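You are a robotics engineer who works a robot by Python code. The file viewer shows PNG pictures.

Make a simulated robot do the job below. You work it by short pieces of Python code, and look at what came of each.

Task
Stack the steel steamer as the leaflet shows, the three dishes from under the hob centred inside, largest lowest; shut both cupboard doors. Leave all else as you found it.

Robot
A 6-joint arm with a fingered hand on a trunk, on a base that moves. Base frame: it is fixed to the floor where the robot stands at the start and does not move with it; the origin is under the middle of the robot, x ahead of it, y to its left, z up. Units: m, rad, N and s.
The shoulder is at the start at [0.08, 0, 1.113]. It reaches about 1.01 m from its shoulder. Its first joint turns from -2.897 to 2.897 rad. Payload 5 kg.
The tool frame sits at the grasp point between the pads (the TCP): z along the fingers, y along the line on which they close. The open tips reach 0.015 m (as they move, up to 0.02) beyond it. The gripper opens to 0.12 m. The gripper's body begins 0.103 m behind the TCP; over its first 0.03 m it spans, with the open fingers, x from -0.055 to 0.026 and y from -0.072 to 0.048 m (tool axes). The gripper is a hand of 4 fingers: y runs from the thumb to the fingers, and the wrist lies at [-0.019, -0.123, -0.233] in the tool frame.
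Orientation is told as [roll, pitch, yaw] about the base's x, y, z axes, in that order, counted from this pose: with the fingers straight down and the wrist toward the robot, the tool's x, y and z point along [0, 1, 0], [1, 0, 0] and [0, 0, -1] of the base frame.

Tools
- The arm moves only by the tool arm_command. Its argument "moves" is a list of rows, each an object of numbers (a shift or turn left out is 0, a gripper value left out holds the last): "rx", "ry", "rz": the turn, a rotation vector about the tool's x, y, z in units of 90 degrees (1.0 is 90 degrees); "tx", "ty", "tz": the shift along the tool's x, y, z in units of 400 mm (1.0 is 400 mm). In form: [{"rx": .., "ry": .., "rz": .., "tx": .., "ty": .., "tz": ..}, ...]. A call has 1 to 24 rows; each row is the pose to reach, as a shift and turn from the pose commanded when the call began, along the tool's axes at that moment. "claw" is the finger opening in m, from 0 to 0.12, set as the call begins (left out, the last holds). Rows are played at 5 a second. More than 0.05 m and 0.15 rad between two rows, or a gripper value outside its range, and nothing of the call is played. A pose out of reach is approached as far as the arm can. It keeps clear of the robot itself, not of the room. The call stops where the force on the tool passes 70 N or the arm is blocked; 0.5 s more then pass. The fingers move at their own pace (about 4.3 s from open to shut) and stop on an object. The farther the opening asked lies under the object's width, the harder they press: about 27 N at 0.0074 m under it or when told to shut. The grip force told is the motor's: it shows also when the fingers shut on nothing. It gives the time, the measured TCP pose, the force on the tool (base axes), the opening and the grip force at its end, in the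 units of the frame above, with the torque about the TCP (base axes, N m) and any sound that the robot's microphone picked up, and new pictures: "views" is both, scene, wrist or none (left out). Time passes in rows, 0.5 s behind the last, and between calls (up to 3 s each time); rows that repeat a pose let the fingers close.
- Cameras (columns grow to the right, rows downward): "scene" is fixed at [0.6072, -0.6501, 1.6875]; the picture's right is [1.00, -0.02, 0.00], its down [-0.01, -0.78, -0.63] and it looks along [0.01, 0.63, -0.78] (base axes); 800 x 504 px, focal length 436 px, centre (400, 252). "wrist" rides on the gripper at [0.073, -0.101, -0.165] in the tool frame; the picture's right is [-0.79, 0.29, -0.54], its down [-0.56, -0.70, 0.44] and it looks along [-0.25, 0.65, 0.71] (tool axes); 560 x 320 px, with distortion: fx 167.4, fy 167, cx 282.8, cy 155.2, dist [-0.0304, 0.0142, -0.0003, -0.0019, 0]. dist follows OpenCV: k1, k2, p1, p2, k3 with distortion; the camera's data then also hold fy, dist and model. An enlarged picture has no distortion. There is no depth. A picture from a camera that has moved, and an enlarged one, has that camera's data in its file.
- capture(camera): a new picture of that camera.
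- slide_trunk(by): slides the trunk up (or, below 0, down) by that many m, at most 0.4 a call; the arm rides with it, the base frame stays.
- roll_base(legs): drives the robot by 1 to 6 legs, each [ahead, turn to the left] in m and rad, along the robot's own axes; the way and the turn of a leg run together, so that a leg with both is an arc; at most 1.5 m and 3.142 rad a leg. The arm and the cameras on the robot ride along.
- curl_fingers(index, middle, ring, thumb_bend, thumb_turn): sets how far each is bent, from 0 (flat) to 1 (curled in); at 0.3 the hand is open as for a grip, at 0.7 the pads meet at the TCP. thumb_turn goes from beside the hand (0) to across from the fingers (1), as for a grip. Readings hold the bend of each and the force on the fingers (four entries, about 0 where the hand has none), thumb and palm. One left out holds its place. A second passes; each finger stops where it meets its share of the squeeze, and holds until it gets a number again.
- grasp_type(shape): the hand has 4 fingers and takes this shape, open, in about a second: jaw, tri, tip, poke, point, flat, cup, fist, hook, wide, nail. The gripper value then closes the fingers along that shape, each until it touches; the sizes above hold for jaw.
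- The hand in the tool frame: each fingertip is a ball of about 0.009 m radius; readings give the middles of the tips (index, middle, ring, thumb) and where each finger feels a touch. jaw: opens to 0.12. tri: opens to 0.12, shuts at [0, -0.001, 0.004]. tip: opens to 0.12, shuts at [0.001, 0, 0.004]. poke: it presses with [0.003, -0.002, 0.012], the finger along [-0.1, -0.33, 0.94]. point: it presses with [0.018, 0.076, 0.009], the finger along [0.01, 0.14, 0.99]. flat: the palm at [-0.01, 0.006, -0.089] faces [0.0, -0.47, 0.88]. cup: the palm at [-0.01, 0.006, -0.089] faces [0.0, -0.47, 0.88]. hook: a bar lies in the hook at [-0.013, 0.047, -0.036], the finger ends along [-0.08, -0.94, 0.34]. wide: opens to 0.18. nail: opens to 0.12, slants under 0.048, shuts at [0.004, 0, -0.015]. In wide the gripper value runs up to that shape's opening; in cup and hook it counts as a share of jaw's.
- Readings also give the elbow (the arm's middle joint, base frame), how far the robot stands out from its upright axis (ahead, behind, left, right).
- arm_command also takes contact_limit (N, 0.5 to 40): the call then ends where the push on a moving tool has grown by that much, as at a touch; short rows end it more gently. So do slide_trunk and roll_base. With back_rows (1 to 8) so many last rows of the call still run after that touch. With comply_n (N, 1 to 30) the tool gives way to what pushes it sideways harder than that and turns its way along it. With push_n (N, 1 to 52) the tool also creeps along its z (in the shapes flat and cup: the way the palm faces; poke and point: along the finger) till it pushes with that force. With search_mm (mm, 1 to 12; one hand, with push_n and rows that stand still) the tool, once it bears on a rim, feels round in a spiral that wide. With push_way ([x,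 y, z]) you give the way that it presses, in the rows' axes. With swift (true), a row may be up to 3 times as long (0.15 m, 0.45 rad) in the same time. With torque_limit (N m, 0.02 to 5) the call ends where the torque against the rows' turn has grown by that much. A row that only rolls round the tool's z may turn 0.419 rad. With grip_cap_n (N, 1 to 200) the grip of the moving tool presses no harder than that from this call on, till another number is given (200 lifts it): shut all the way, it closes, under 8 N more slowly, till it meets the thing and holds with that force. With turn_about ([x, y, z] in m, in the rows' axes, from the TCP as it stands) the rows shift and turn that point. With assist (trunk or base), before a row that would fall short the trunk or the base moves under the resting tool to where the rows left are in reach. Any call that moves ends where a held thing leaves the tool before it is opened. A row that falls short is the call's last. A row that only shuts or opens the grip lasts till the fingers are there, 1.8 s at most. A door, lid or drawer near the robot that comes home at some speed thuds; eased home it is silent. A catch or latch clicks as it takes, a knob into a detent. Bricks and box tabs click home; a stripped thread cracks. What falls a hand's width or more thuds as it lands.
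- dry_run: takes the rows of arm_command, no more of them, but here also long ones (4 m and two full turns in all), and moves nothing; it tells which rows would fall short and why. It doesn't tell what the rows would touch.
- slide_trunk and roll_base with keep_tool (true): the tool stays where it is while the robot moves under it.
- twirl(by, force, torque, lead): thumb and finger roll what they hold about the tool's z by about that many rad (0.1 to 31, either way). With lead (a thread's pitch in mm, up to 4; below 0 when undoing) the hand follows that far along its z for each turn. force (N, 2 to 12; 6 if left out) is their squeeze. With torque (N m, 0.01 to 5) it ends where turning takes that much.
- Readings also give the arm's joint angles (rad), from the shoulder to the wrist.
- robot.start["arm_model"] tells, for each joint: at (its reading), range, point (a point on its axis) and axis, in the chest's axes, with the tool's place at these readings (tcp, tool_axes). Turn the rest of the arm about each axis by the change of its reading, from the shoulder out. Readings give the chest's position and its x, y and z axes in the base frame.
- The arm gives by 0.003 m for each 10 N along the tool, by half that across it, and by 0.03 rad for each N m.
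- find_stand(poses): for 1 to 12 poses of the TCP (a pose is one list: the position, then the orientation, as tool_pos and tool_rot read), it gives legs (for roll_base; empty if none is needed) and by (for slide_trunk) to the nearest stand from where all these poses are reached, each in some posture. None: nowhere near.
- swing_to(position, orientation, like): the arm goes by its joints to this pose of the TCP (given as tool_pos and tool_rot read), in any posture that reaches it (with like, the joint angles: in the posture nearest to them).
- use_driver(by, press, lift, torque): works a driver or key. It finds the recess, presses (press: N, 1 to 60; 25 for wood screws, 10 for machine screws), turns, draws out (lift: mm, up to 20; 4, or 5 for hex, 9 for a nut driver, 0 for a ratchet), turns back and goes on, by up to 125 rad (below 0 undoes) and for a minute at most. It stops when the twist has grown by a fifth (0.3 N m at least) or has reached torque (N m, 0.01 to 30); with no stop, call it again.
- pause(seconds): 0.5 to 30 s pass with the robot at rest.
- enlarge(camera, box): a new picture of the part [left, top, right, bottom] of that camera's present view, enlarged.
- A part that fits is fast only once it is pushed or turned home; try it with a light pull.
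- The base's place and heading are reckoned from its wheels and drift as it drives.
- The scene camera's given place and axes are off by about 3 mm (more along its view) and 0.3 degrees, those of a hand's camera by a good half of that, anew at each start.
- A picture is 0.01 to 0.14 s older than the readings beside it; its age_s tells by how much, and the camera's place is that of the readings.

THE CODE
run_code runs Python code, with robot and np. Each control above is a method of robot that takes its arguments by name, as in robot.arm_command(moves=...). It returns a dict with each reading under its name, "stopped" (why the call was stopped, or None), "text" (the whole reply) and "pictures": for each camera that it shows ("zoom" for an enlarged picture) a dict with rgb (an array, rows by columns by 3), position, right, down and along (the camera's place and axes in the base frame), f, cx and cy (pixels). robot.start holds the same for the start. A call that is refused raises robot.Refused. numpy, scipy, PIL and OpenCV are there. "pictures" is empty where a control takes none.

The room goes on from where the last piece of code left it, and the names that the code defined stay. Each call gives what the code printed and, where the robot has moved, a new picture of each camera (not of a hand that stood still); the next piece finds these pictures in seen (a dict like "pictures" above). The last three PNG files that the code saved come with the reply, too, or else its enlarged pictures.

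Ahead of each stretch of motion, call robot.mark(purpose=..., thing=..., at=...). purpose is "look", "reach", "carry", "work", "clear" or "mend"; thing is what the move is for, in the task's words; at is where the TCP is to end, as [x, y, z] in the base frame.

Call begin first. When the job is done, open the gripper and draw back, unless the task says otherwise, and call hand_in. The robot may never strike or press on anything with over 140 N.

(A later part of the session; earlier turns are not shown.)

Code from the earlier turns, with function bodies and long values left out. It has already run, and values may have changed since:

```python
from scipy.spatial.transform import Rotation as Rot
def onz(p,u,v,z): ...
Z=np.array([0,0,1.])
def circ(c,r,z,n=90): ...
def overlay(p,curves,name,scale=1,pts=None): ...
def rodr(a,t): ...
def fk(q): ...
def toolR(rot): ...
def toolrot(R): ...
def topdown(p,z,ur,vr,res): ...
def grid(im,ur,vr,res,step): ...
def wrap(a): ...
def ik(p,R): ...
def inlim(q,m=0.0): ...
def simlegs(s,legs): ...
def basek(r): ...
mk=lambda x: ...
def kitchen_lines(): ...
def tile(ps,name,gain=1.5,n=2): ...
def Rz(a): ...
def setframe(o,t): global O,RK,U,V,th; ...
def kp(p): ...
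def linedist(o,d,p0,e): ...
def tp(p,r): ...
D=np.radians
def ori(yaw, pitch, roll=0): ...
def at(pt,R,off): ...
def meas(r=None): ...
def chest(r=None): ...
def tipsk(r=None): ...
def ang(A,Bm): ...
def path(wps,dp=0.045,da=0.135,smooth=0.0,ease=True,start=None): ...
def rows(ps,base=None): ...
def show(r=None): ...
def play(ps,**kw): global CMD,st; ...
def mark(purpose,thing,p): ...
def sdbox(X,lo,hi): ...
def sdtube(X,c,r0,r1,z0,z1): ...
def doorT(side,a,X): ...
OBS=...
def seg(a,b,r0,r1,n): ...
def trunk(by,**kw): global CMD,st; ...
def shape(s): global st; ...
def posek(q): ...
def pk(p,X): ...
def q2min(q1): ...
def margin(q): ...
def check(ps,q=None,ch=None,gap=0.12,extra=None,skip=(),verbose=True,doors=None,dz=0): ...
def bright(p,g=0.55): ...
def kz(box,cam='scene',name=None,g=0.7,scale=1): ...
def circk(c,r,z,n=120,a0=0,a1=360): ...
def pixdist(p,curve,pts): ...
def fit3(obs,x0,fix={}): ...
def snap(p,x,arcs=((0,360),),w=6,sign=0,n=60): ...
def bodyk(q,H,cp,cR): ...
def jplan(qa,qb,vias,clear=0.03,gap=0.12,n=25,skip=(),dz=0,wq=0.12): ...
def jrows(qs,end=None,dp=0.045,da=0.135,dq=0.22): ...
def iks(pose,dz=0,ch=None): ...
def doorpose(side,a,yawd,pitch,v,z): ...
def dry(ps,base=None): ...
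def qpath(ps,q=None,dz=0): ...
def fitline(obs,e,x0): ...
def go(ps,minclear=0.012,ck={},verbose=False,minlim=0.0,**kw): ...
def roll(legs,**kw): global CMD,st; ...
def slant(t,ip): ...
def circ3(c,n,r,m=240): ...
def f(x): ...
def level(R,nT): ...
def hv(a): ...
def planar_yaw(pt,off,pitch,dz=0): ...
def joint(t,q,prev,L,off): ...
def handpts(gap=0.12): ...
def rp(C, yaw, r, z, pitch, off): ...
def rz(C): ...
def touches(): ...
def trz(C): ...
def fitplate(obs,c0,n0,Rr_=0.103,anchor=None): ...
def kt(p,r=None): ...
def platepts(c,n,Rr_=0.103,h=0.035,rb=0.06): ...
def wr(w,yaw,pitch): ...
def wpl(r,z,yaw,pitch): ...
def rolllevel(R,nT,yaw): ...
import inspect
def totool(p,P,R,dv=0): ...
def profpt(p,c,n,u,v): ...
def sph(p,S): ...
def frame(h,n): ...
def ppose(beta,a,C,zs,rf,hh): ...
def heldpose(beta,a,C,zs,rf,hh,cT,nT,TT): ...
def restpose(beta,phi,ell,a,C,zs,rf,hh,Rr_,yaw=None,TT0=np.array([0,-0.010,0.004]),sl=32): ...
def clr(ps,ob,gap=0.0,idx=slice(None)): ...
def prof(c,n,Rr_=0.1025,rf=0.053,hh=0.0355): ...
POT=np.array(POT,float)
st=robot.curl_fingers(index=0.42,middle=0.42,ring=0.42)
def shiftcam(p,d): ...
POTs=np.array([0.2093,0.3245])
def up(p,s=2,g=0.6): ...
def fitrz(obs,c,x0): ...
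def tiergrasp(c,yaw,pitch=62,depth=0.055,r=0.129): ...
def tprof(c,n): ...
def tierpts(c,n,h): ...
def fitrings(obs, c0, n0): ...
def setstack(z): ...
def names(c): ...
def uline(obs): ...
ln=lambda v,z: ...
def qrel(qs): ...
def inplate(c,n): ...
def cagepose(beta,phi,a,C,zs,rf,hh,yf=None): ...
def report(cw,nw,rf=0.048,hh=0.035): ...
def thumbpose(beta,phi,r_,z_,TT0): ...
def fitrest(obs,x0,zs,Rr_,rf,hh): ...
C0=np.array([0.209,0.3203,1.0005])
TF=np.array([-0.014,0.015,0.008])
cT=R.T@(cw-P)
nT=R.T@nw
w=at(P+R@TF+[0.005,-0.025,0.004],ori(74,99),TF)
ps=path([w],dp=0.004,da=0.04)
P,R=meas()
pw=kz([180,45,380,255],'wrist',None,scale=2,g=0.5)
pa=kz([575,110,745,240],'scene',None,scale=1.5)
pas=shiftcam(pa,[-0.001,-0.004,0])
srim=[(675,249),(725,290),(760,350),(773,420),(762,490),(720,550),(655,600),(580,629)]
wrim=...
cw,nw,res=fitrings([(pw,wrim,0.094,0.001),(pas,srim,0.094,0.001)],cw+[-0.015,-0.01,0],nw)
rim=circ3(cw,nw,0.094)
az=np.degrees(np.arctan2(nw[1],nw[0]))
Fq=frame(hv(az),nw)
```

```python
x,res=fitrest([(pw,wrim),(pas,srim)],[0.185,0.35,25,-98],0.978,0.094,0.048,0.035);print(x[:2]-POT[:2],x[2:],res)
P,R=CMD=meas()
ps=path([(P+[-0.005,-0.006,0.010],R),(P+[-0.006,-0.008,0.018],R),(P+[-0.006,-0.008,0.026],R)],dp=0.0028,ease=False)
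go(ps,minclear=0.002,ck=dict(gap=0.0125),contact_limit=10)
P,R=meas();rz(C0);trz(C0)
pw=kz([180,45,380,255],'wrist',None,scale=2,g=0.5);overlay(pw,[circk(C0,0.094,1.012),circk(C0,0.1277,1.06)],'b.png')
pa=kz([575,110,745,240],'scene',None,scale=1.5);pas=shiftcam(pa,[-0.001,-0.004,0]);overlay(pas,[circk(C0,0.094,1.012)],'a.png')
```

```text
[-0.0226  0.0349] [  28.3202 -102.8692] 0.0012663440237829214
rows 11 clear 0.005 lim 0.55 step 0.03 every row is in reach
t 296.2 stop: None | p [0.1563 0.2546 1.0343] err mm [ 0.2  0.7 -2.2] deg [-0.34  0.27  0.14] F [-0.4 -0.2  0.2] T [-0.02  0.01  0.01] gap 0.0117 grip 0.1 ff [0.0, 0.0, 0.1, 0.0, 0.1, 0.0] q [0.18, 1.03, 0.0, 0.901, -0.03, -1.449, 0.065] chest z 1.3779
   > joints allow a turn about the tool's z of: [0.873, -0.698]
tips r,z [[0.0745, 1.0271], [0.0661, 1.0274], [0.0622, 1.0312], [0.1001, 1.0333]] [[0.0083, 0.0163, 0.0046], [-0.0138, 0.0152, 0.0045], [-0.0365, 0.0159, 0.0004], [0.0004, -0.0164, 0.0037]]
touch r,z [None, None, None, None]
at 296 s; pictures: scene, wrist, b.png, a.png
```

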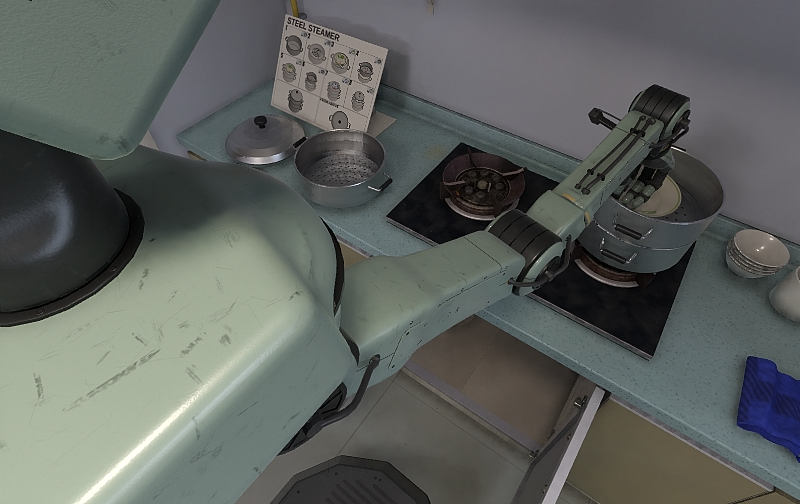

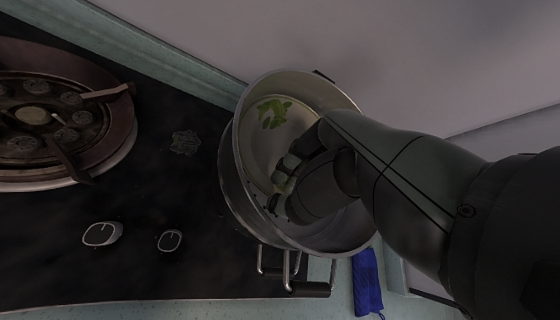

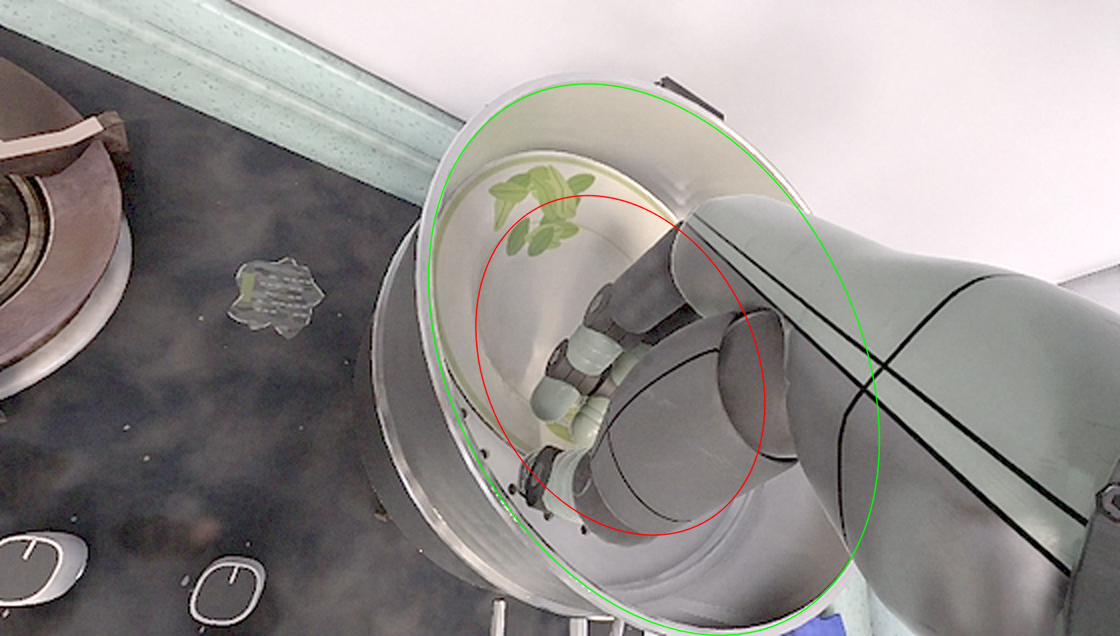

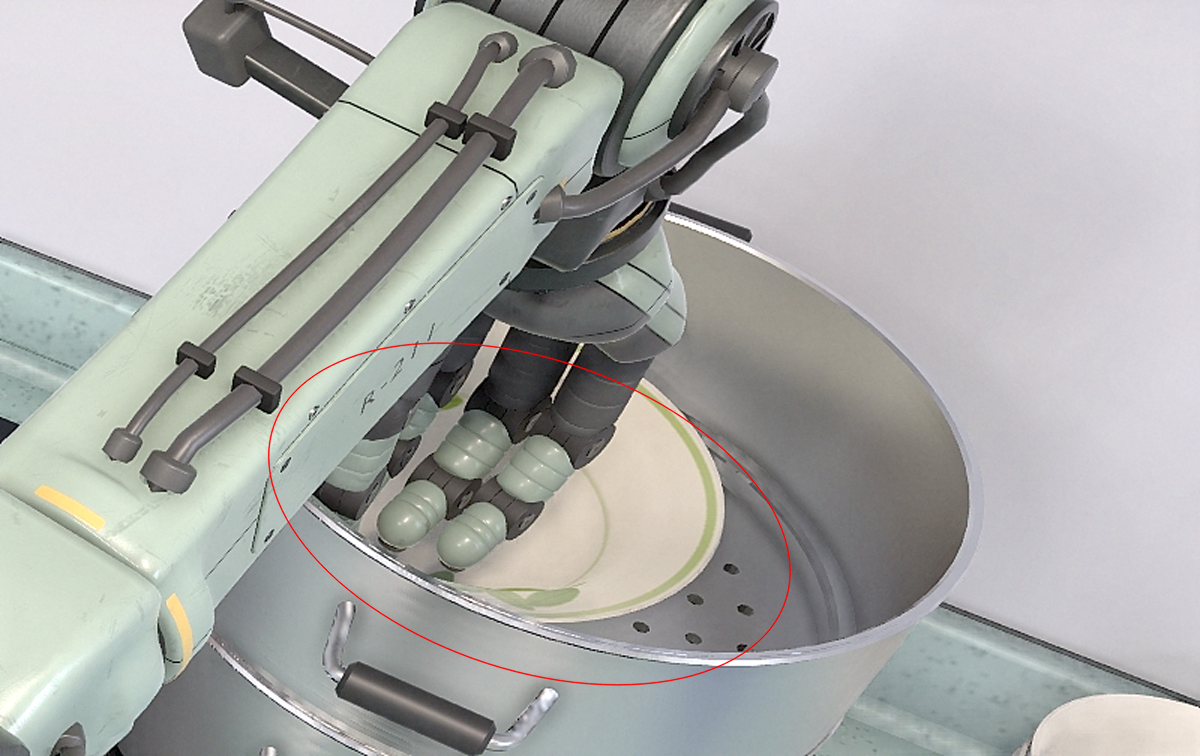

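```python
srim=[(645,379),(685,415),(715,465),(725,510),(712,558),(675,593),(620,615),(560,622),(515,618)]
wrim=[(440,207),(475,171),(520,152),(560,152),(610,170),(650,195),(682,222),(447,365),(475,410),(510,447),(530,461)]
x,res=fitrest([(pw,wrim),(pas,srim)],[0.185,0.345,2,-38],0.978,0.094,0.048,0.035);print(x[:2]-POT[:2],x[2:],res)
xq,r_=fit3([(pw,wrim)],[0.185,0.345,1.012,0.094],{3:0.094,2:1.012});print(xq,r_)
xs,r_=fit3([(pa,srim)],[0.185,0.345,1.012,0.094],{3:0.094,2:1.0125});print(xs,r_)
stp=[(668,214),(760,256),(860,327),(935,410),(969,490),(960,555),(915,608),(840,644),(740,656),(620,645),(500,612),(400,566),(320,507)]
xt,r_=fit3([(pa,stp)],[0.21,0.325,1.061,0.1277],{3:0.1277,2:1.061});print('tier',xt,r_,'off',xs[:2]-xt[:2])
C0=np.array([0.2098,0.3210,0.999]);off=np.r_[(xs[:2]-xt[:2]),0];print(np.degrees(np.arctan2(-off[1],-off[0])))
Rn=Rot.from_rotvec(hv(88)*D(6)).as_matrix()@ori(88,89);T_=np.array(st['fingertips'])
def twopt(rc):
    X=T_@Rn.T;a,b=X[2],X[3];m=(a+b)/2;d=(a-b)[:2];n=np.array([d[1],-d[0],0])/np.linalg.norm(d)
    return (C0+n*np.sqrt(rc**2-d@d/4)-m,Rn)
w3=twopt(0.050);w2=(twopt(0.040)[0]+off,Rn);w1=(twopt(0.030)[0]+off+Z*0.028,Rn)
CMD=meas();psA=path([w1,w2],dp=0.015,da=0.08,smooth=0.5);psB=path([w3],dp=0.005,start=w2)
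for p_,R_ in psA+psB[-1:]:
    X=p_+T_@R_.T;print(np.round(np.c_[np.linalg.norm(X[:,:2]-(C0+off)[:2],axis=1),X[:,2]-1.012],4).tolist())
X=w3[0]+T_@Rn.T-C0;print(np.degrees(np.arctan2(X[:,1],X[:,0])));check(psA+psB,gap=0.0125);print(dry(psA+psB))
```

```text
[-0.0274  0.0176] [-1.1939  6.5666] 0.0007822458267143988
[0.1809 0.3373 1.012  0.094 ] 0.0008178884809267109
[0.1826 0.3429 1.0125 0.094 ] 0.0003342292350298531
tier [0.2112 0.3272 1.061  0.1277] 0.0012245525283676678 off [-0.0286  0.0157]
-28.697270325550175
[[0.0634, 0.0151], [0.0642, 0.0151], [0.0703, 0.0187], [0.0946, 0.0206]]
[[0.0497, 0.0152], [0.049, 0.0146], [0.056, 0.0177], [0.0801, 0.0194]]
[[0.0366, 0.0153], [0.0339, 0.0141], [0.043, 0.0168], [0.0656, 0.0181]]
[[0.0246, 0.0154], [0.0192, 0.0137], [0.033, 0.016], [0.051, 0.0169]]
[[0.016, 0.0144], [0.0075, 0.0124], [0.0295, 0.0142], [0.0365, 0.0145]]
[[0.011, 0.0029], [0.0113, 0.0007], [0.0341, 0.0024], [0.0342, 0.0024]]
[[0.0091, -0.0074], [0.0158, -0.0096], [0.038, -0.0079], [0.038, -0.0079]]
[[0.0092, -0.0125], [0.0183, -0.0147], [0.04, -0.013], [0.04, -0.013]]
[[0.044, -0.0125], [0.0621, -0.0147], [0.0824, -0.013], [0.0747, -0.013]]
[-84.5865 -37.7898 -21.5731 -80.4524]
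0 [0.158 0.262 1.034] [ 0.19  1.04  0.87 -0.   -1.41  0.04] lim 0.60 step 0.04 pot 0.014 knobs 0.193
1 [0.162 0.276 1.033] [ 0.2   1.06  0.81  0.05 -1.34 -0.02] lim 0.67 step 0.07 pot 0.026 knobs 0.197
2 [0.166 0.29  1.033] [ 0.22  1.1   0.72  0.11 -1.26 -0.08] lim 0.69 step 0.08 pot 0.039 knobs 0.203
3 [0.169 0.304 1.032] [ 0.23  1.14  0.61  0.17 -1.16 -0.15] lim 0.58 step 0.11 pot 0.039 top 0.206
4 [0.173 0.318 1.03 ] [ 0.25  1.21  0.44  0.24 -1.04 -0.25] lim 0.41 step 0.17 pot 0.037 top 0.205
5 [0.178 0.319 1.018] [ 0.26  1.23  0.35  0.29 -0.97 -0.31] lim 0.32 step 0.09 pot 0.026 top 0.193
6 [0.182 0.315 1.008] [ 0.27  1.2   0.38  0.29 -0.98 -0.31] lim 0.35 step 0.03 pot 0.015 top 0.183
7 [0.183 0.313 1.003] [ 0.27  1.19  0.4   0.3  -0.98 -0.32] lim 0.36 step 0.01 pot 0.010 top 0.178
8 [0.185 0.312 1.003] [ 0.27  1.18  0.42  0.3  -0.99 -0.32] lim 0.38 step 0.02 pot 0.010 top 0.178
9 [0.189 0.309 1.003] [ 0.28  1.17  0.45  0.3  -1.01 -0.32] lim 0.41 step 0.03 pot 0.010 top 0.178
10 [0.193 0.306 1.003] [ 0.28  1.16  0.47  0.3  -1.02 -0.32] lim 0.44 step 0.03 pot 0.010 top 0.178
11 [0.197 0.304 1.003] [ 0.29  1.14  0.5   0.3  -1.04 -0.32] lim 0.46 step 0.02 pot 0.010 top 0.178
12 [0.2   0.301 1.003] [ 0.3   1.13  0.52  0.3  -1.05 -0.33] lim 0.49 step 0.02 pot 0.010 top 0.178
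13 [0.204 0.299 1.003] [ 0.3   1.12  0.54  0.3  -1.06 -0.33] lim 0.51 step 0.02 pot 0.010 top 0.178
14 [0.208 0.296 1.003] [ 0.31  1.12  0.56  0.3  -1.07 -0.33] lim 0.52 step 0.02 pot 0.010 top 0.178
15 [0.211 0.294 1.003] [ 0.31  1.11  0.58  0.31 -1.08 -0.34] lim 0.54 step 0.02 pot 0.010 top 0.178
16 [0.215 0.291 1.003] [ 0.32  1.1   0.59  0.31 -1.09 -0.34] lim 0.56 step 0.02 pot 0.010 top 0.178
17 [0.218 0.289 1.003] [ 0.32  1.09  0.6   0.31 -1.1  -0.34] lim 0.57 step 0.01 pot 0.010 top 0.178
18 [0.219 0.288 1.003] [ 0.33  1.09  0.61  0.31 -1.1  -0.34] lim 0.58 step 0.01 pot 0.010 top 0.178
every row is in reach
at 296 s; pictures: scene, wrist
```

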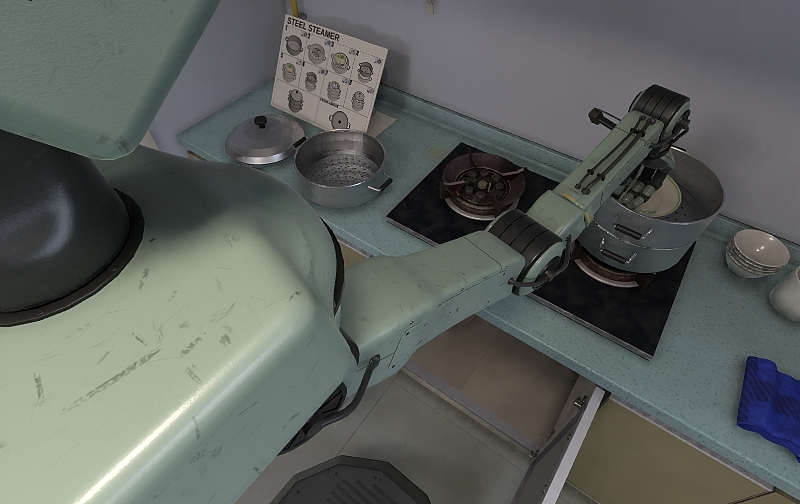

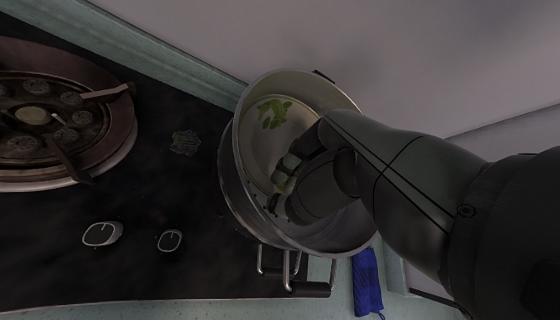

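```python
Rn=Rot.from_rotvec(hv(88)*D(7)).as_matrix()@ori(88,85)
w2=(twopt(0.043)[0]+off+Z*0.001,Rn);w1=(twopt(0.035)[0]+off+Z*0.028,Rn)
Rn=Rot.from_rotvec(hv(90)*D(6)).as_matrix()@ori(90,89);w3=twopt(0.050)
CMD=meas();psA=path([w1,w2],dp=0.015,da=0.08,smooth=0.5);psB=path([w3],dp=0.0045,start=w2)
mark('mend','medium dish',w3[0])
go(psA,minclear=0.002,ck=dict(gap=0.0125));rz(C0+off)
go(psB,minclear=0.002,ck=dict(gap=0.0125),contact_limit=4)
P,R=meas();rz(C0);trz(C0)
pw=kz([140,60,380,300],'wrist',None,scale=2,g=0.5);overlay(pw,[circk(C0,0.094,1.012),circk(C0,0.1277,1.06)],'b.png')
pa=kz([575,110,745,240],'scene',None,scale=1.5);overlay(pa,[circk(xt,0.094,1.0125)],'a.png')
```

```text
rows 8 clear 0.012 lim 0.59 step 0.08 every row is in reach
t 298.3 stop: None | p [0.1854 0.3084 1.0036] err mm [-0.1 -1.3 -0.6] deg [-0.1  -0.26  0.08] F [ 0.6  1.1 -0.2] T [ 0.01  0.04 -0.04] gap 0.0116 grip 0.2 ff [0.1, 0.0, 0.0, 0.0, 0.1, 0.1] q [0.281, 1.065, 0.0, 0.644, 0.319, -1.035, -0.302] chest z 1.377
   > joints allow a turn about the tool's z of: [1.047, -0.175]
tips r,z [[0.012, 1.0014], [0.0223, 0.9988], [0.0432, 1.0003], [0.0443, 0.9986]] [[0.0083, 0.0163, 0.0046], [-0.0138, 0.0152, 0.0045], [-0.0365, 0.0159, 0.0004], [0.0004, -0.0164, 0.0037]]
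rows 11 clear 0.010 lim 0.51 step 0.01 every row is in reach
t 300.7 stop: stopped in row 10: the force on the tool changed by as much as was asked; the commanded pose now lies on the row's line, as far along as the tool got | p [0.2127 0.2932 1.0046] err mm [-7.9  4.9  1.7] deg [ 0.67 -0.1  -0.23] F [0.3 0.5 0.1] T [-0.02  0.02 -0.01] gap 0.0125 grip 0.0 ff [0.1, 0.1, 0.0, 0.0, 0.3, 0.0] q [0.321, 1.117, 0.0, 0.559, 0.339, -1.077, -0.384] chest z 1.377
   > joints allow a turn about the tool's z of: [1.047, 0.0]
   > stopped in row 10: the force on the tool changed by as much as was asked; the commanded pose now lies on the row's line, as far along as the tool got
tips r,z [[0.0127, 1.0014], [0.0205, 0.9991], [0.0404, 1.0011], [0.0449, 1.0008]] [[0.0083, 0.0163, 0.0046], [-0.0138, 0.0152, 0.0045], [-0.0355, 0.015, 0.0003], [-0.0007, -0.0171, 0.0033]]
touch r,z [None, None, None, None]
at 301 s; pictures: scene, wrist, b.png, a.png
```

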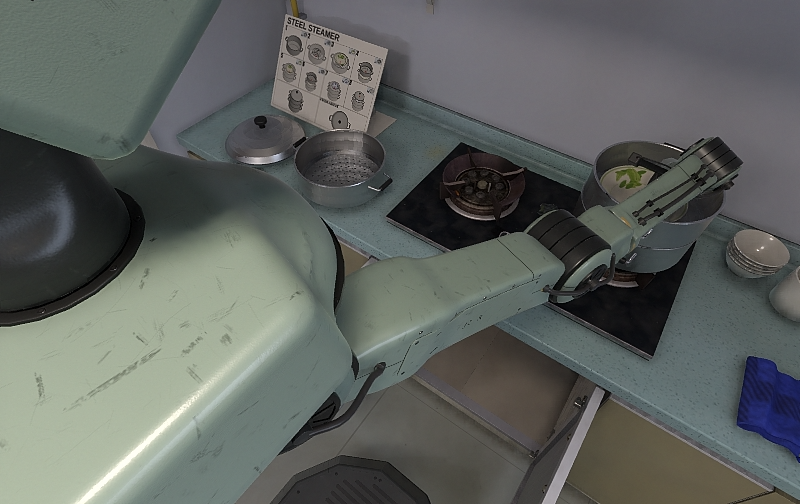

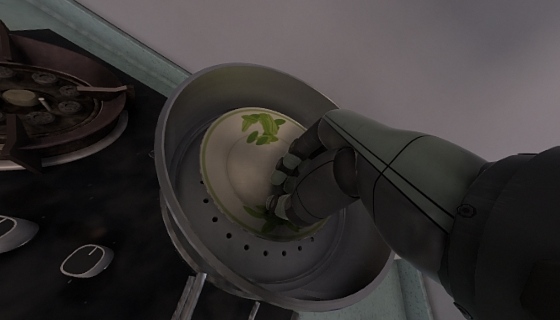

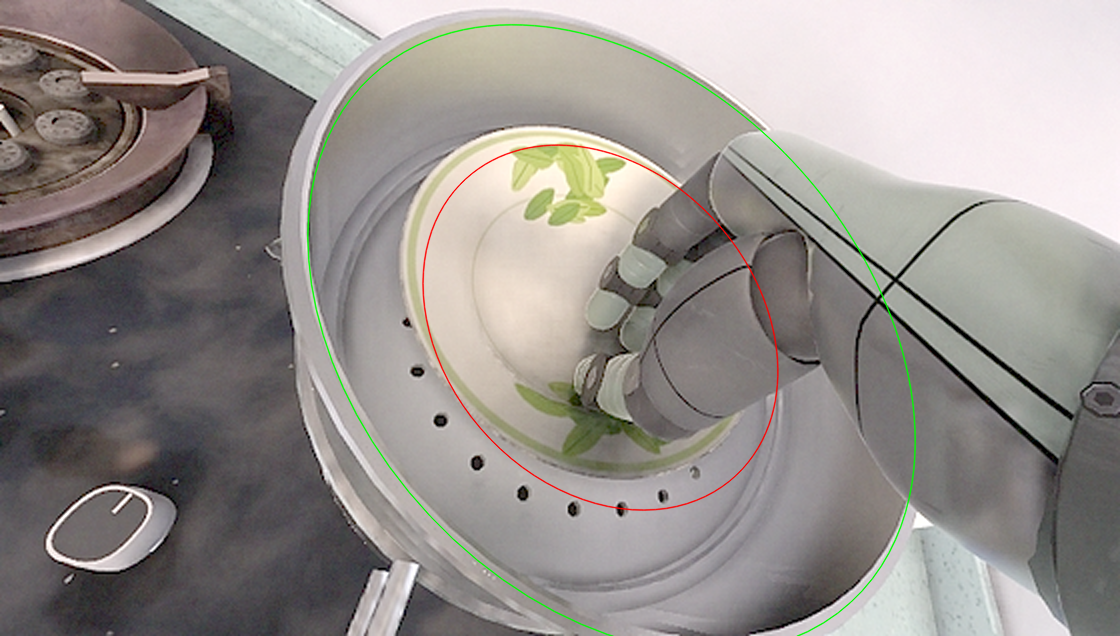

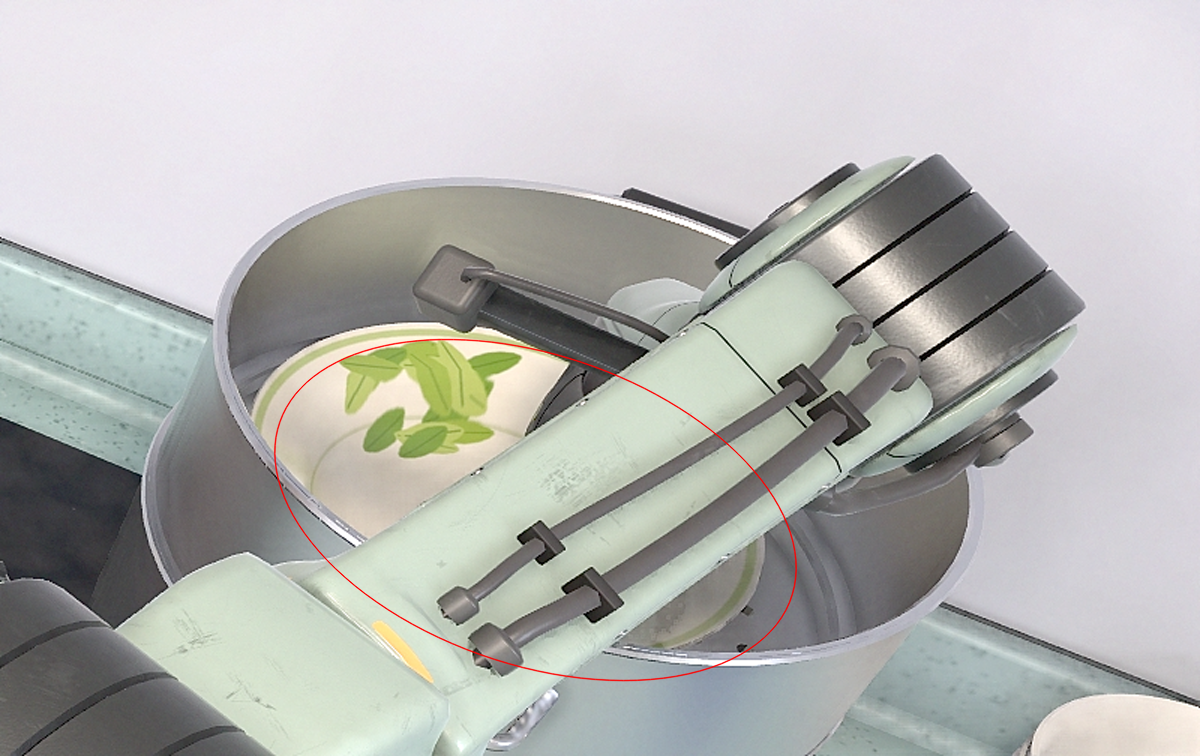

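```python
srim=[(251,425),(265,380),(310,343),(380,324),(440,322),(520,338),(565,359),(765,540),(758,590),(730,627),(690,649)]
wrim=[(400,265),(412,200),(455,150),(530,126),(600,137),(680,185),(415,340),(460,405),(530,454),(620,477),(690,464),(735,420)]
stp=[(227,345),(240,285),(300,228),(400,192),(500,186),(620,204),(735,243),(245,410),(300,487),(360,537),(969,490),(960,555),(915,608),(840,644),(740,656),(620,645)]
wt=[(306,230),(325,125),(385,52),(500,19),(620,40),(750,120),(325,345),(400,475),(500,572),(600,628),(880,570),(905,505)]
xt,r_=fit3([(pa,stp)],[0.21,0.325,1.061,0.1277],{3:0.1277,2:1.061});print('tier',xt,r_)
xs,r_=fit3([(pa,srim)],[0.195,0.335,1.012,0.094],{3:0.094,2:1.0125});print(xs,r_,xs[:2]-xt[:2])
xp,r_=fit3([(pw,wt)],[0.21,0.325,1.061,0.1277],{3:0.1277});print('tier',xp,r_)
xq,r_=fit3([(pw,wrim)],[0.195,0.335,1.012,0.094],{3:0.094});print(xq,r_,xq[:2]-xp[:2])
xh,r_=fit3([(pw,[(407,322),(417,371),(441,420),(477,463),(523,493),(573,509),(622,509),(663,496),(695,472)])],[0.21,0.32,0.977,0.0943],{3:0.0943,2:0.977});print('holes',xh,r_)
rz(xq)
```

```text
tier [0.2111 0.3279 1.061  0.1277] 0.0008756487368078185
[0.2001 0.33   1.0125 0.094 ] 0.0013929905264796023 [-0.0111  0.0021]
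tier [0.2083 0.3217 1.0616 0.1277] 0.0006400549392105134
[0.2773 0.0828 1.0728 0.094 ] 1.3476037026821705e-09 [ 0.069  -0.2389]
holes [0.2075 0.3229 0.977  0.0943] 0.00023565961539134638
tips r,z [[0.2384, 1.0014], [0.2315, 0.9991], [0.2272, 1.0011], [0.2039, 1.0008]] [[0.0083, 0.0163, 0.0046], [-0.0138, 0.0152, 0.0045], [-0.0355, 0.015, 0.0003], [-0.0007, -0.0171, 0.0033]]
at 301 s; pictures: none, as the robot has not moved
```

```python
xq,r_=fit3([(pw,wrim)],[0.195,0.335,1.012,0.094],{3:0.094,2:1.013});print(xq,r_,xq[:2]-xp[:2]);rz(xq)
pas=shiftcam(pa,[*(xp[:2]-xt[:2]),0])
for obs in ([(pw,wrim)],[(pas,srim)],[(pw,wrim),(pas,srim)]):
    x,res=fitrest(obs,[0.198,0.328,3,-50],0.978,0.094,0.048,0.035);print(x[:2]-xp[:2],x[2:],res)
c_,F_=ppose(x[2],x[3],x[:2],0.978,0.048,0.035);report(c_,F_[:,2])
```

```text
[0.1964 0.3265 1.013  0.094 ] 0.0006779688493713929 [-0.012   0.0048]
tips r,z [[0.0185, 1.0014], [0.0347, 0.9991], [0.0549, 1.0011], [0.0529, 1.0008]] [[0.0083, 0.0163, 0.0046], [-0.0138, 0.0152, 0.0045], [-0.0355, 0.015, 0.0003], [-0.0007, -0.0171, 0.0033]]
[-0.012   0.0056] [  -0.5099 1152.6981] 0.00044108181696978497
[-0.0121  0.0001] [ 2.3999 31.9414] 0.0008990504085833197
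[-0.0118  0.0037] [   0.9414 1118.8152] 0.001251989962020603
c [0.197  0.3258 1.0138] beta 0.9 az 38.8 foot z 0.9780 final centre off [-0.0127  0.0044]
tip [[0.0175, -0.0125], [0.0339, -0.0144], [0.0541, -0.0122], [0.052, -0.0133]]
touch [None, None, None, None]
at 301 s; pictures: none, as the robot has not moved
```

```python
P,R=CMD=meas();C0=np.array([*xp[:2],0.999])
ps=path([(P+[0.0135,-0.0035,0.0005],R)],dp=0.002,ease=False)
go(ps,minclear=0.002,ck=dict(gap=0.0125),contact_limit=7)
P,R=meas();rz(C0);trz(C0)
pw=kz([140,60,380,300],'wrist',None,scale=2,g=0.5);overlay(pw,[circk(C0,0.094,1.013),circk(C0,0.1277,1.0615)],'b.png')
pa=kz([575,110,745,240],'scene',None,scale=1.5);overlay(pa,[circk(xt,0.094,1.0125)],'a.png')
```

```text
rows 7 clear 0.012 lim 0.51 step 0.00 every row is in reach
t 302.4 stop: None | p [0.227  0.2901 1.0048] err mm [ 0.8  0.3 -0.3] deg [ 0.11 -0.    0.17] F [-1.4  1.3  2. ] T [ 0.05 -0.03  0.  ] gap 0.0119 grip 0.1 ff [0.0, 0.0, 2.4, 0.1, 0.1, 0.1] q [0.34, 1.122, 0.0, 0.546, 0.351, -1.075, -0.408] chest z 1.377
   > touch: [-, -, [-0.0397, 0.014, 0.0096], -]
   > joints allow a turn about the tool's z of: [1.047, 0.0]
tips r,z [[0.0182, 1.0016], [0.0359, 0.9994], [0.0551, 1.0017], [0.0511, 1.0013]] [[0.0083, 0.0163, 0.0046], [-0.0138, 0.0152, 0.0045], [-0.0345, 0.0164, 0.0001], [-0.0003, -0.0161, 0.003]]
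touch r,z [None, None, (0.0597, 0.9916), None]
at 302 s; pictures: scene, wrist, b.png, a.png
```

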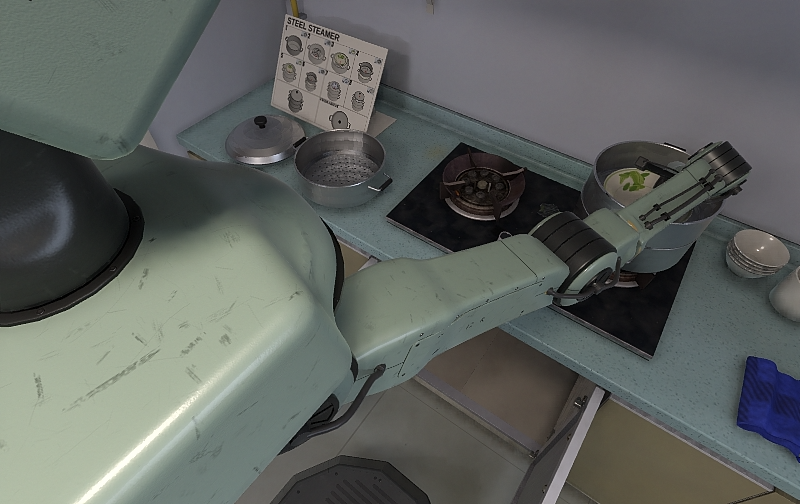

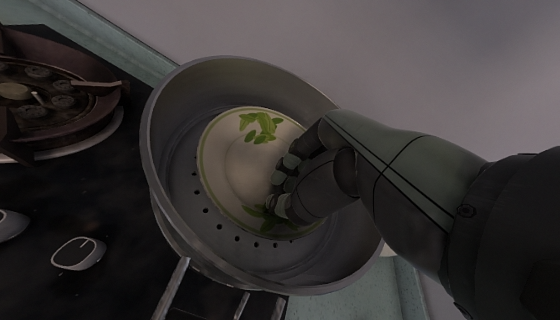

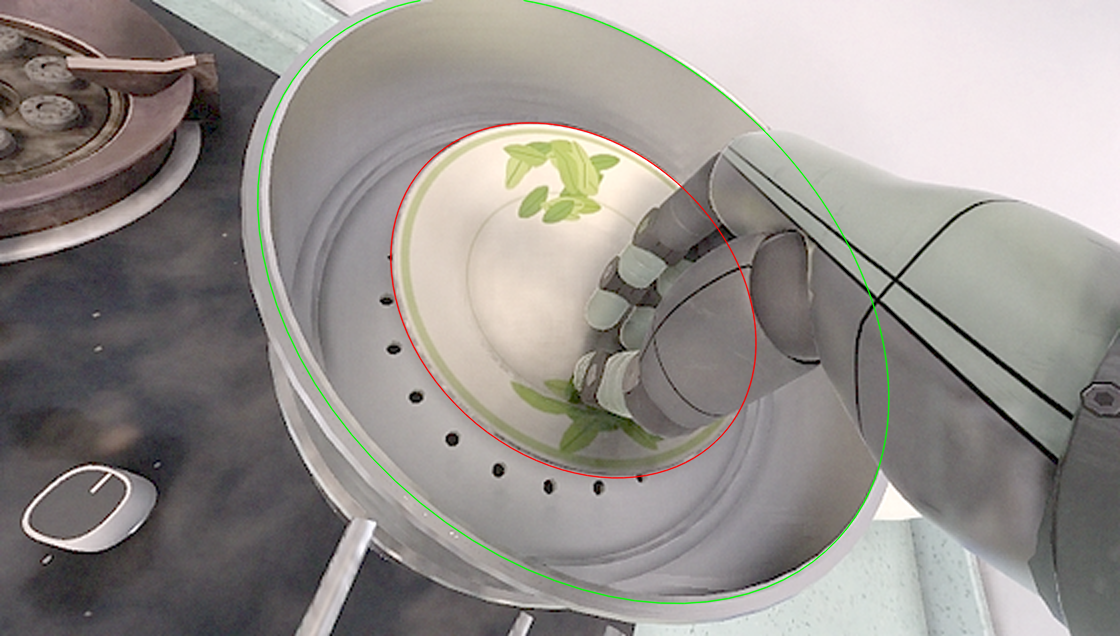

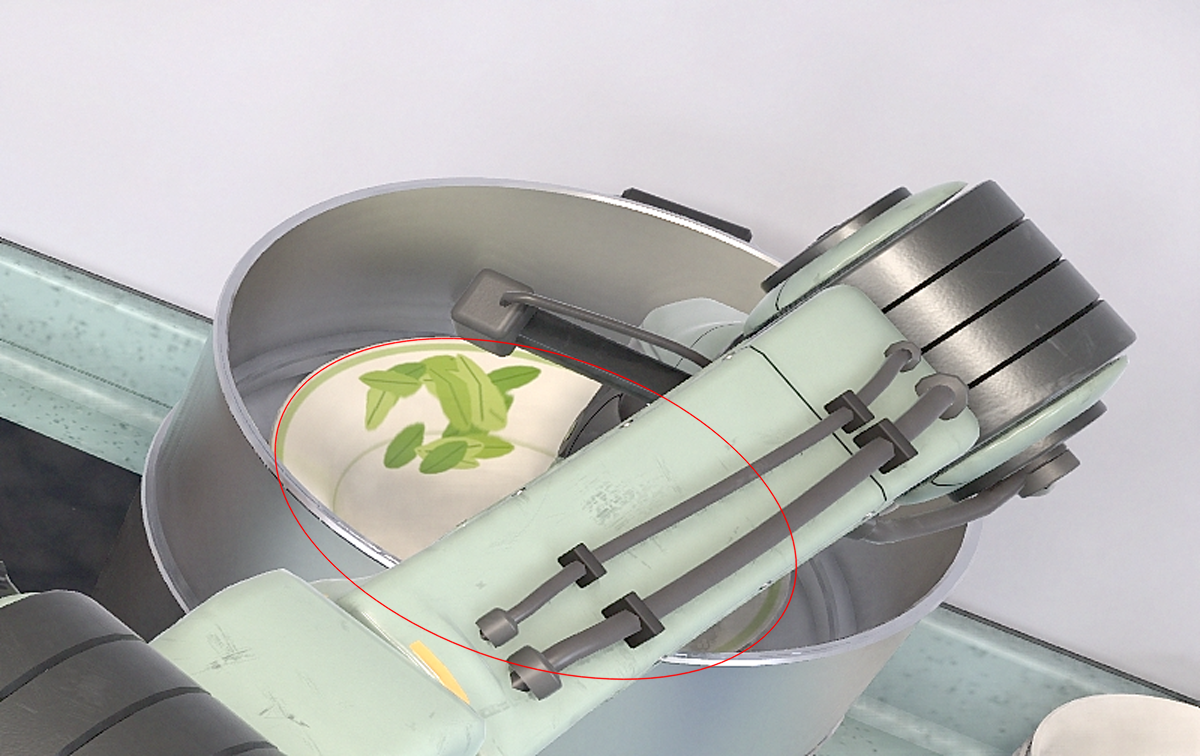

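```python
sT1=kz([280,118,405,215],'scene',None,scale=2);overlay(sT1,[],'a.png')
x0=np.array([-0.555,0.148,0.886,0.1277])
T1c=np.array([-0.556,0.145,0.886]);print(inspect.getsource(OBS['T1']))
G=tiergrasp(T1c,150,depth=0.053)
CMD=meas();P,R=CMD
W=[(P+[-0.004,0,0.02],R),(P+[-0.012,-0.01,0.10],ori(90,80)),(np.array([0.08,0.22,1.125]),ori(100,70)),(np.array([-0.25,0.12,1.04]),ori(132,63)),(G[0]+[0.025,0,0.125],ori(148,62)),(G[0]+Z*0.08,G[1])]
ps=path(W,smooth=0.8);check(ps+[G],gap=0.035);print(dry(ps))
```

```text
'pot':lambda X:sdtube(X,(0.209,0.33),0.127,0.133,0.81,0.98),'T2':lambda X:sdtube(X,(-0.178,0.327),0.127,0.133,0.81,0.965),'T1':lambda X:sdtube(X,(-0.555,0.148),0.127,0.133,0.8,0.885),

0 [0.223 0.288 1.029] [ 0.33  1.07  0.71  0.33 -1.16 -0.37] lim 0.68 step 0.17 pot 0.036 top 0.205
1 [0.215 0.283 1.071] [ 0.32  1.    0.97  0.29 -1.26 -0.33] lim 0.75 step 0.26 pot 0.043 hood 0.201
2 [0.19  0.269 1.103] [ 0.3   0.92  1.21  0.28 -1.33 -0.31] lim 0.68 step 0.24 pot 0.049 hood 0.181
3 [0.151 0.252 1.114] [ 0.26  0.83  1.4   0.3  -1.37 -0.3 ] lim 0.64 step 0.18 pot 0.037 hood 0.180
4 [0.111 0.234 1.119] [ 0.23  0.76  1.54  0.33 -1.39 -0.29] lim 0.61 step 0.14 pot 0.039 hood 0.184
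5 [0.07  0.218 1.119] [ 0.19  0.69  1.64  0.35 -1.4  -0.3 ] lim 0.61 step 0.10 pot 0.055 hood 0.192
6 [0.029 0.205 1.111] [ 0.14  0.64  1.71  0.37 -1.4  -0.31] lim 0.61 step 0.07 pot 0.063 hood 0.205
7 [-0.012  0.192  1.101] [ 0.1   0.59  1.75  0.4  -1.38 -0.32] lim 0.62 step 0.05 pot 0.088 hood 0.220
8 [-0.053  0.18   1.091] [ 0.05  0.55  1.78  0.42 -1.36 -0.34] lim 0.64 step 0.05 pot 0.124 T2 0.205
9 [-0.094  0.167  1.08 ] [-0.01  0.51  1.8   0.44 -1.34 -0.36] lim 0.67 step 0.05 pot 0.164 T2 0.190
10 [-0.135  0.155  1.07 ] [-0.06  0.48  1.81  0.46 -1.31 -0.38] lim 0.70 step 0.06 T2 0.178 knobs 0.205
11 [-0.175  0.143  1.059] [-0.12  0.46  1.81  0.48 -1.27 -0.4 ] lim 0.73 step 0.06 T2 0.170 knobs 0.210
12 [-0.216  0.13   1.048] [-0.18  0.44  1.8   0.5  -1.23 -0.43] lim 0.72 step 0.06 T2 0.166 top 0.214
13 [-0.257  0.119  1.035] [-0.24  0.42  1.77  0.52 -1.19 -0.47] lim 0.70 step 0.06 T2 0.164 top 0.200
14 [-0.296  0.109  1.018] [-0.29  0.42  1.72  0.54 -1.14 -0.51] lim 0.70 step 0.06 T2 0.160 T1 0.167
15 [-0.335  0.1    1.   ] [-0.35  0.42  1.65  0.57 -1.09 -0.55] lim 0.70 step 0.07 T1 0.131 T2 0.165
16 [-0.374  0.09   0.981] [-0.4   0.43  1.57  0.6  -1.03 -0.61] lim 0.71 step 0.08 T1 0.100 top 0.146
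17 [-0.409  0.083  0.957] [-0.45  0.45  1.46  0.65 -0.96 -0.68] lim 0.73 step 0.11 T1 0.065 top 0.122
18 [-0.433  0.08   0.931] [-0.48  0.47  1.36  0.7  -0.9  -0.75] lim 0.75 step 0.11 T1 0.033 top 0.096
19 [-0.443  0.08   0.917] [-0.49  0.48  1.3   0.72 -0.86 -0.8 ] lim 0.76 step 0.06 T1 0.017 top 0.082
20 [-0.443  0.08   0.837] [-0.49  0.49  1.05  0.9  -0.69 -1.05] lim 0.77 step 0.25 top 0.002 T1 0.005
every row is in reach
at 302 s; pictures: scene, wrist, a.png
```

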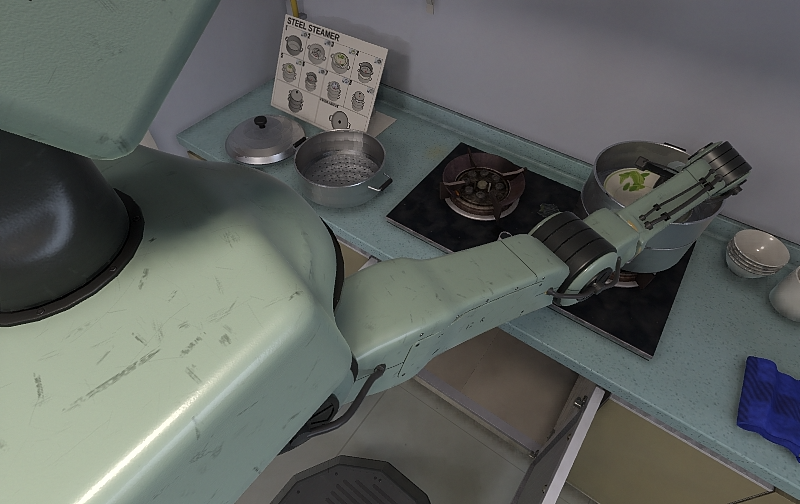

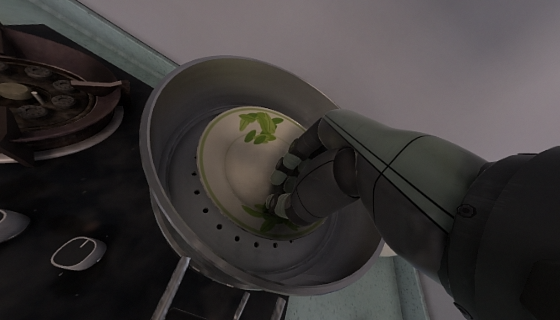

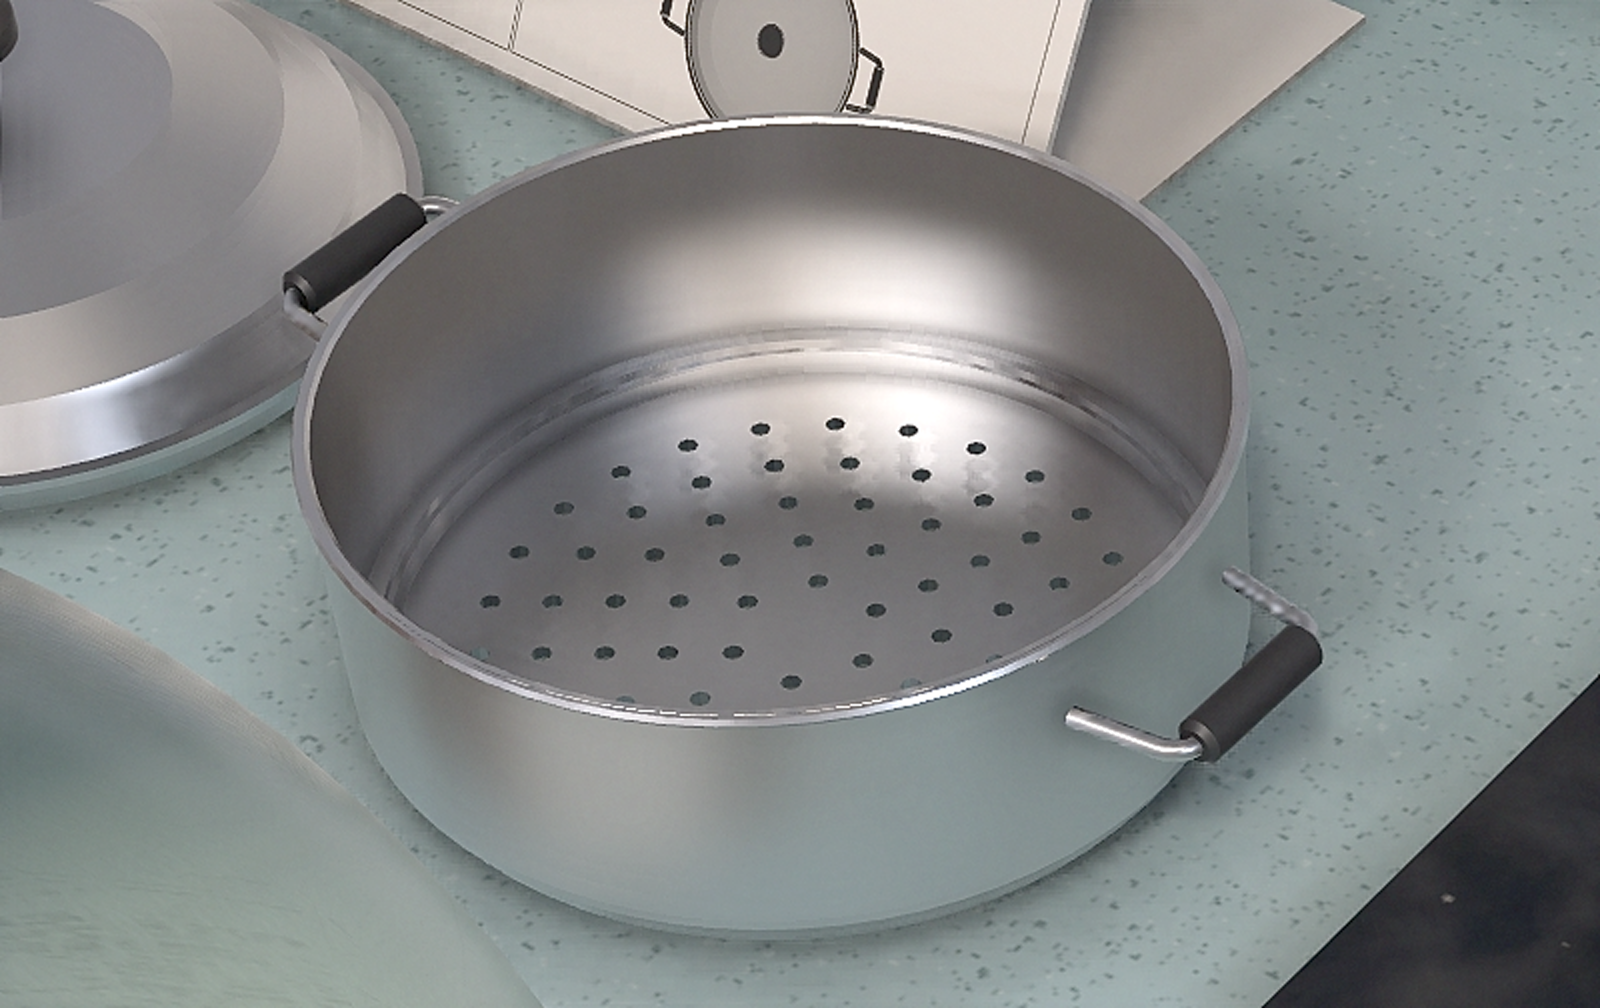

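```python
sp=[(309,440),(335,345),(410,256),(520,184),(660,138),(820,124),(970,142),(1100,196),(1195,285),(1232,390),(1205,495),(1130,588),(1020,660),(880,703),(730,714),(590,695),(460,650),(355,565)]
so=[(490,602),(519,552),(564,508),(621,472),(688,445),(761,429),(835,424),(908,430),(976,448),(1034,476),(1081,514),(1112,558)]
x1,r_=fit3([(sT1,sp)],x0,{3:0.1277});print(x1,r_);print(fitrings([(sT1,sp,0.1277,0),(sT1,so,0.0943,0.0835)],x1[:3],Z))
x1,r_=fit3([(sT1,sp)],x0,{2:0.887});print(x1,r_)
hq=[onz(sT1,*uv,0.867)-x1[:3] for uv in [(1200,742),(1305,642),(298,291),(412,209)]];d=hq[0]+hq[1]-hq[2]-hq[3];aH=np.degrees(np.arctan2(d[1],d[0]));print(hq,aH)
T1c=x1[:3]+[-0.001,-0.003,0]
OBS['T1']=lambda X:sdtube(X,T1c,0.1277,0.1325,0.8,0.887)
G=tiergrasp(T1c,150+aH,depth=0.050)
W[-2:]=[(G[0]+[0.025,0,0.125],ori(148,62)),(G[0]+Z*0.075,G[1])]
mark('reach','second steamer tier',G[0])
go(path(W,smooth=0.8),ck=dict(gap=0.035),minclear=0.008,claw=0.032,grip_cap_n=200)
pw=kz([150,70,400,300],'wrist',None,scale=2.5,g=0.5);pa=kz([565,125,735,265],'scene',None,scale=2)
overlay(pw,[circk(T1c,0.1277,0.887)],'b.png');overlay(pa,[circk(xt,0.094,1.0125),circk(xt,0.1277,1.061),circk(POTs,0.1325,0.985)],'a.png');print(st['fingertips'])
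```

```text
[-0.552   0.145   0.8868  0.1277] 0.0007836053653821613
(array([-0.5522,  0.1455,  0.886 ]), array([0.0043, 0.0019, 1.    ]), np.float64(0.0005489214168843122))
[-0.5519  0.1448  0.887   0.1277] 0.0007838110756013948
[array([ 0.1664, -0.0248, -0.02  ]), array([ 0.1656,  0.0232, -0.02  ]), array([-0.1635, -0.0248, -0.02  ]), array([-0.1637,  0.0232, -0.02  ])] -0.0066377978367612184
rows 20 clear 0.015 lim 0.61 step 0.26 every row is in reach
t 307.4 stop: None | p [-0.4413  0.0776  0.9205] err mm [-1.8  1.2  5. ] deg [-0.36  0.29 -0.09] F [0.1 0.6 0.4] T [ 0.03 -0.   -0.01] gap 0.0308 grip 0.1 ff [0.0, 0.0, 0.2, 0.1, 0.1, 0.1] q [-0.489, 0.473, 0.0, 1.314, 0.724, -0.874, -0.785] chest z 1.377
   > joints allow a turn about the tool's z of: [2.967, -1.396]
[[0.0078, 0.0248, 0.0048], [-0.0139, 0.0255, 0.0057], [-0.0367, 0.0256, 0.0005], [0.0, -0.026, 0.0031]]
at 307 s; pictures: scene, wrist, b.png, a.png
```

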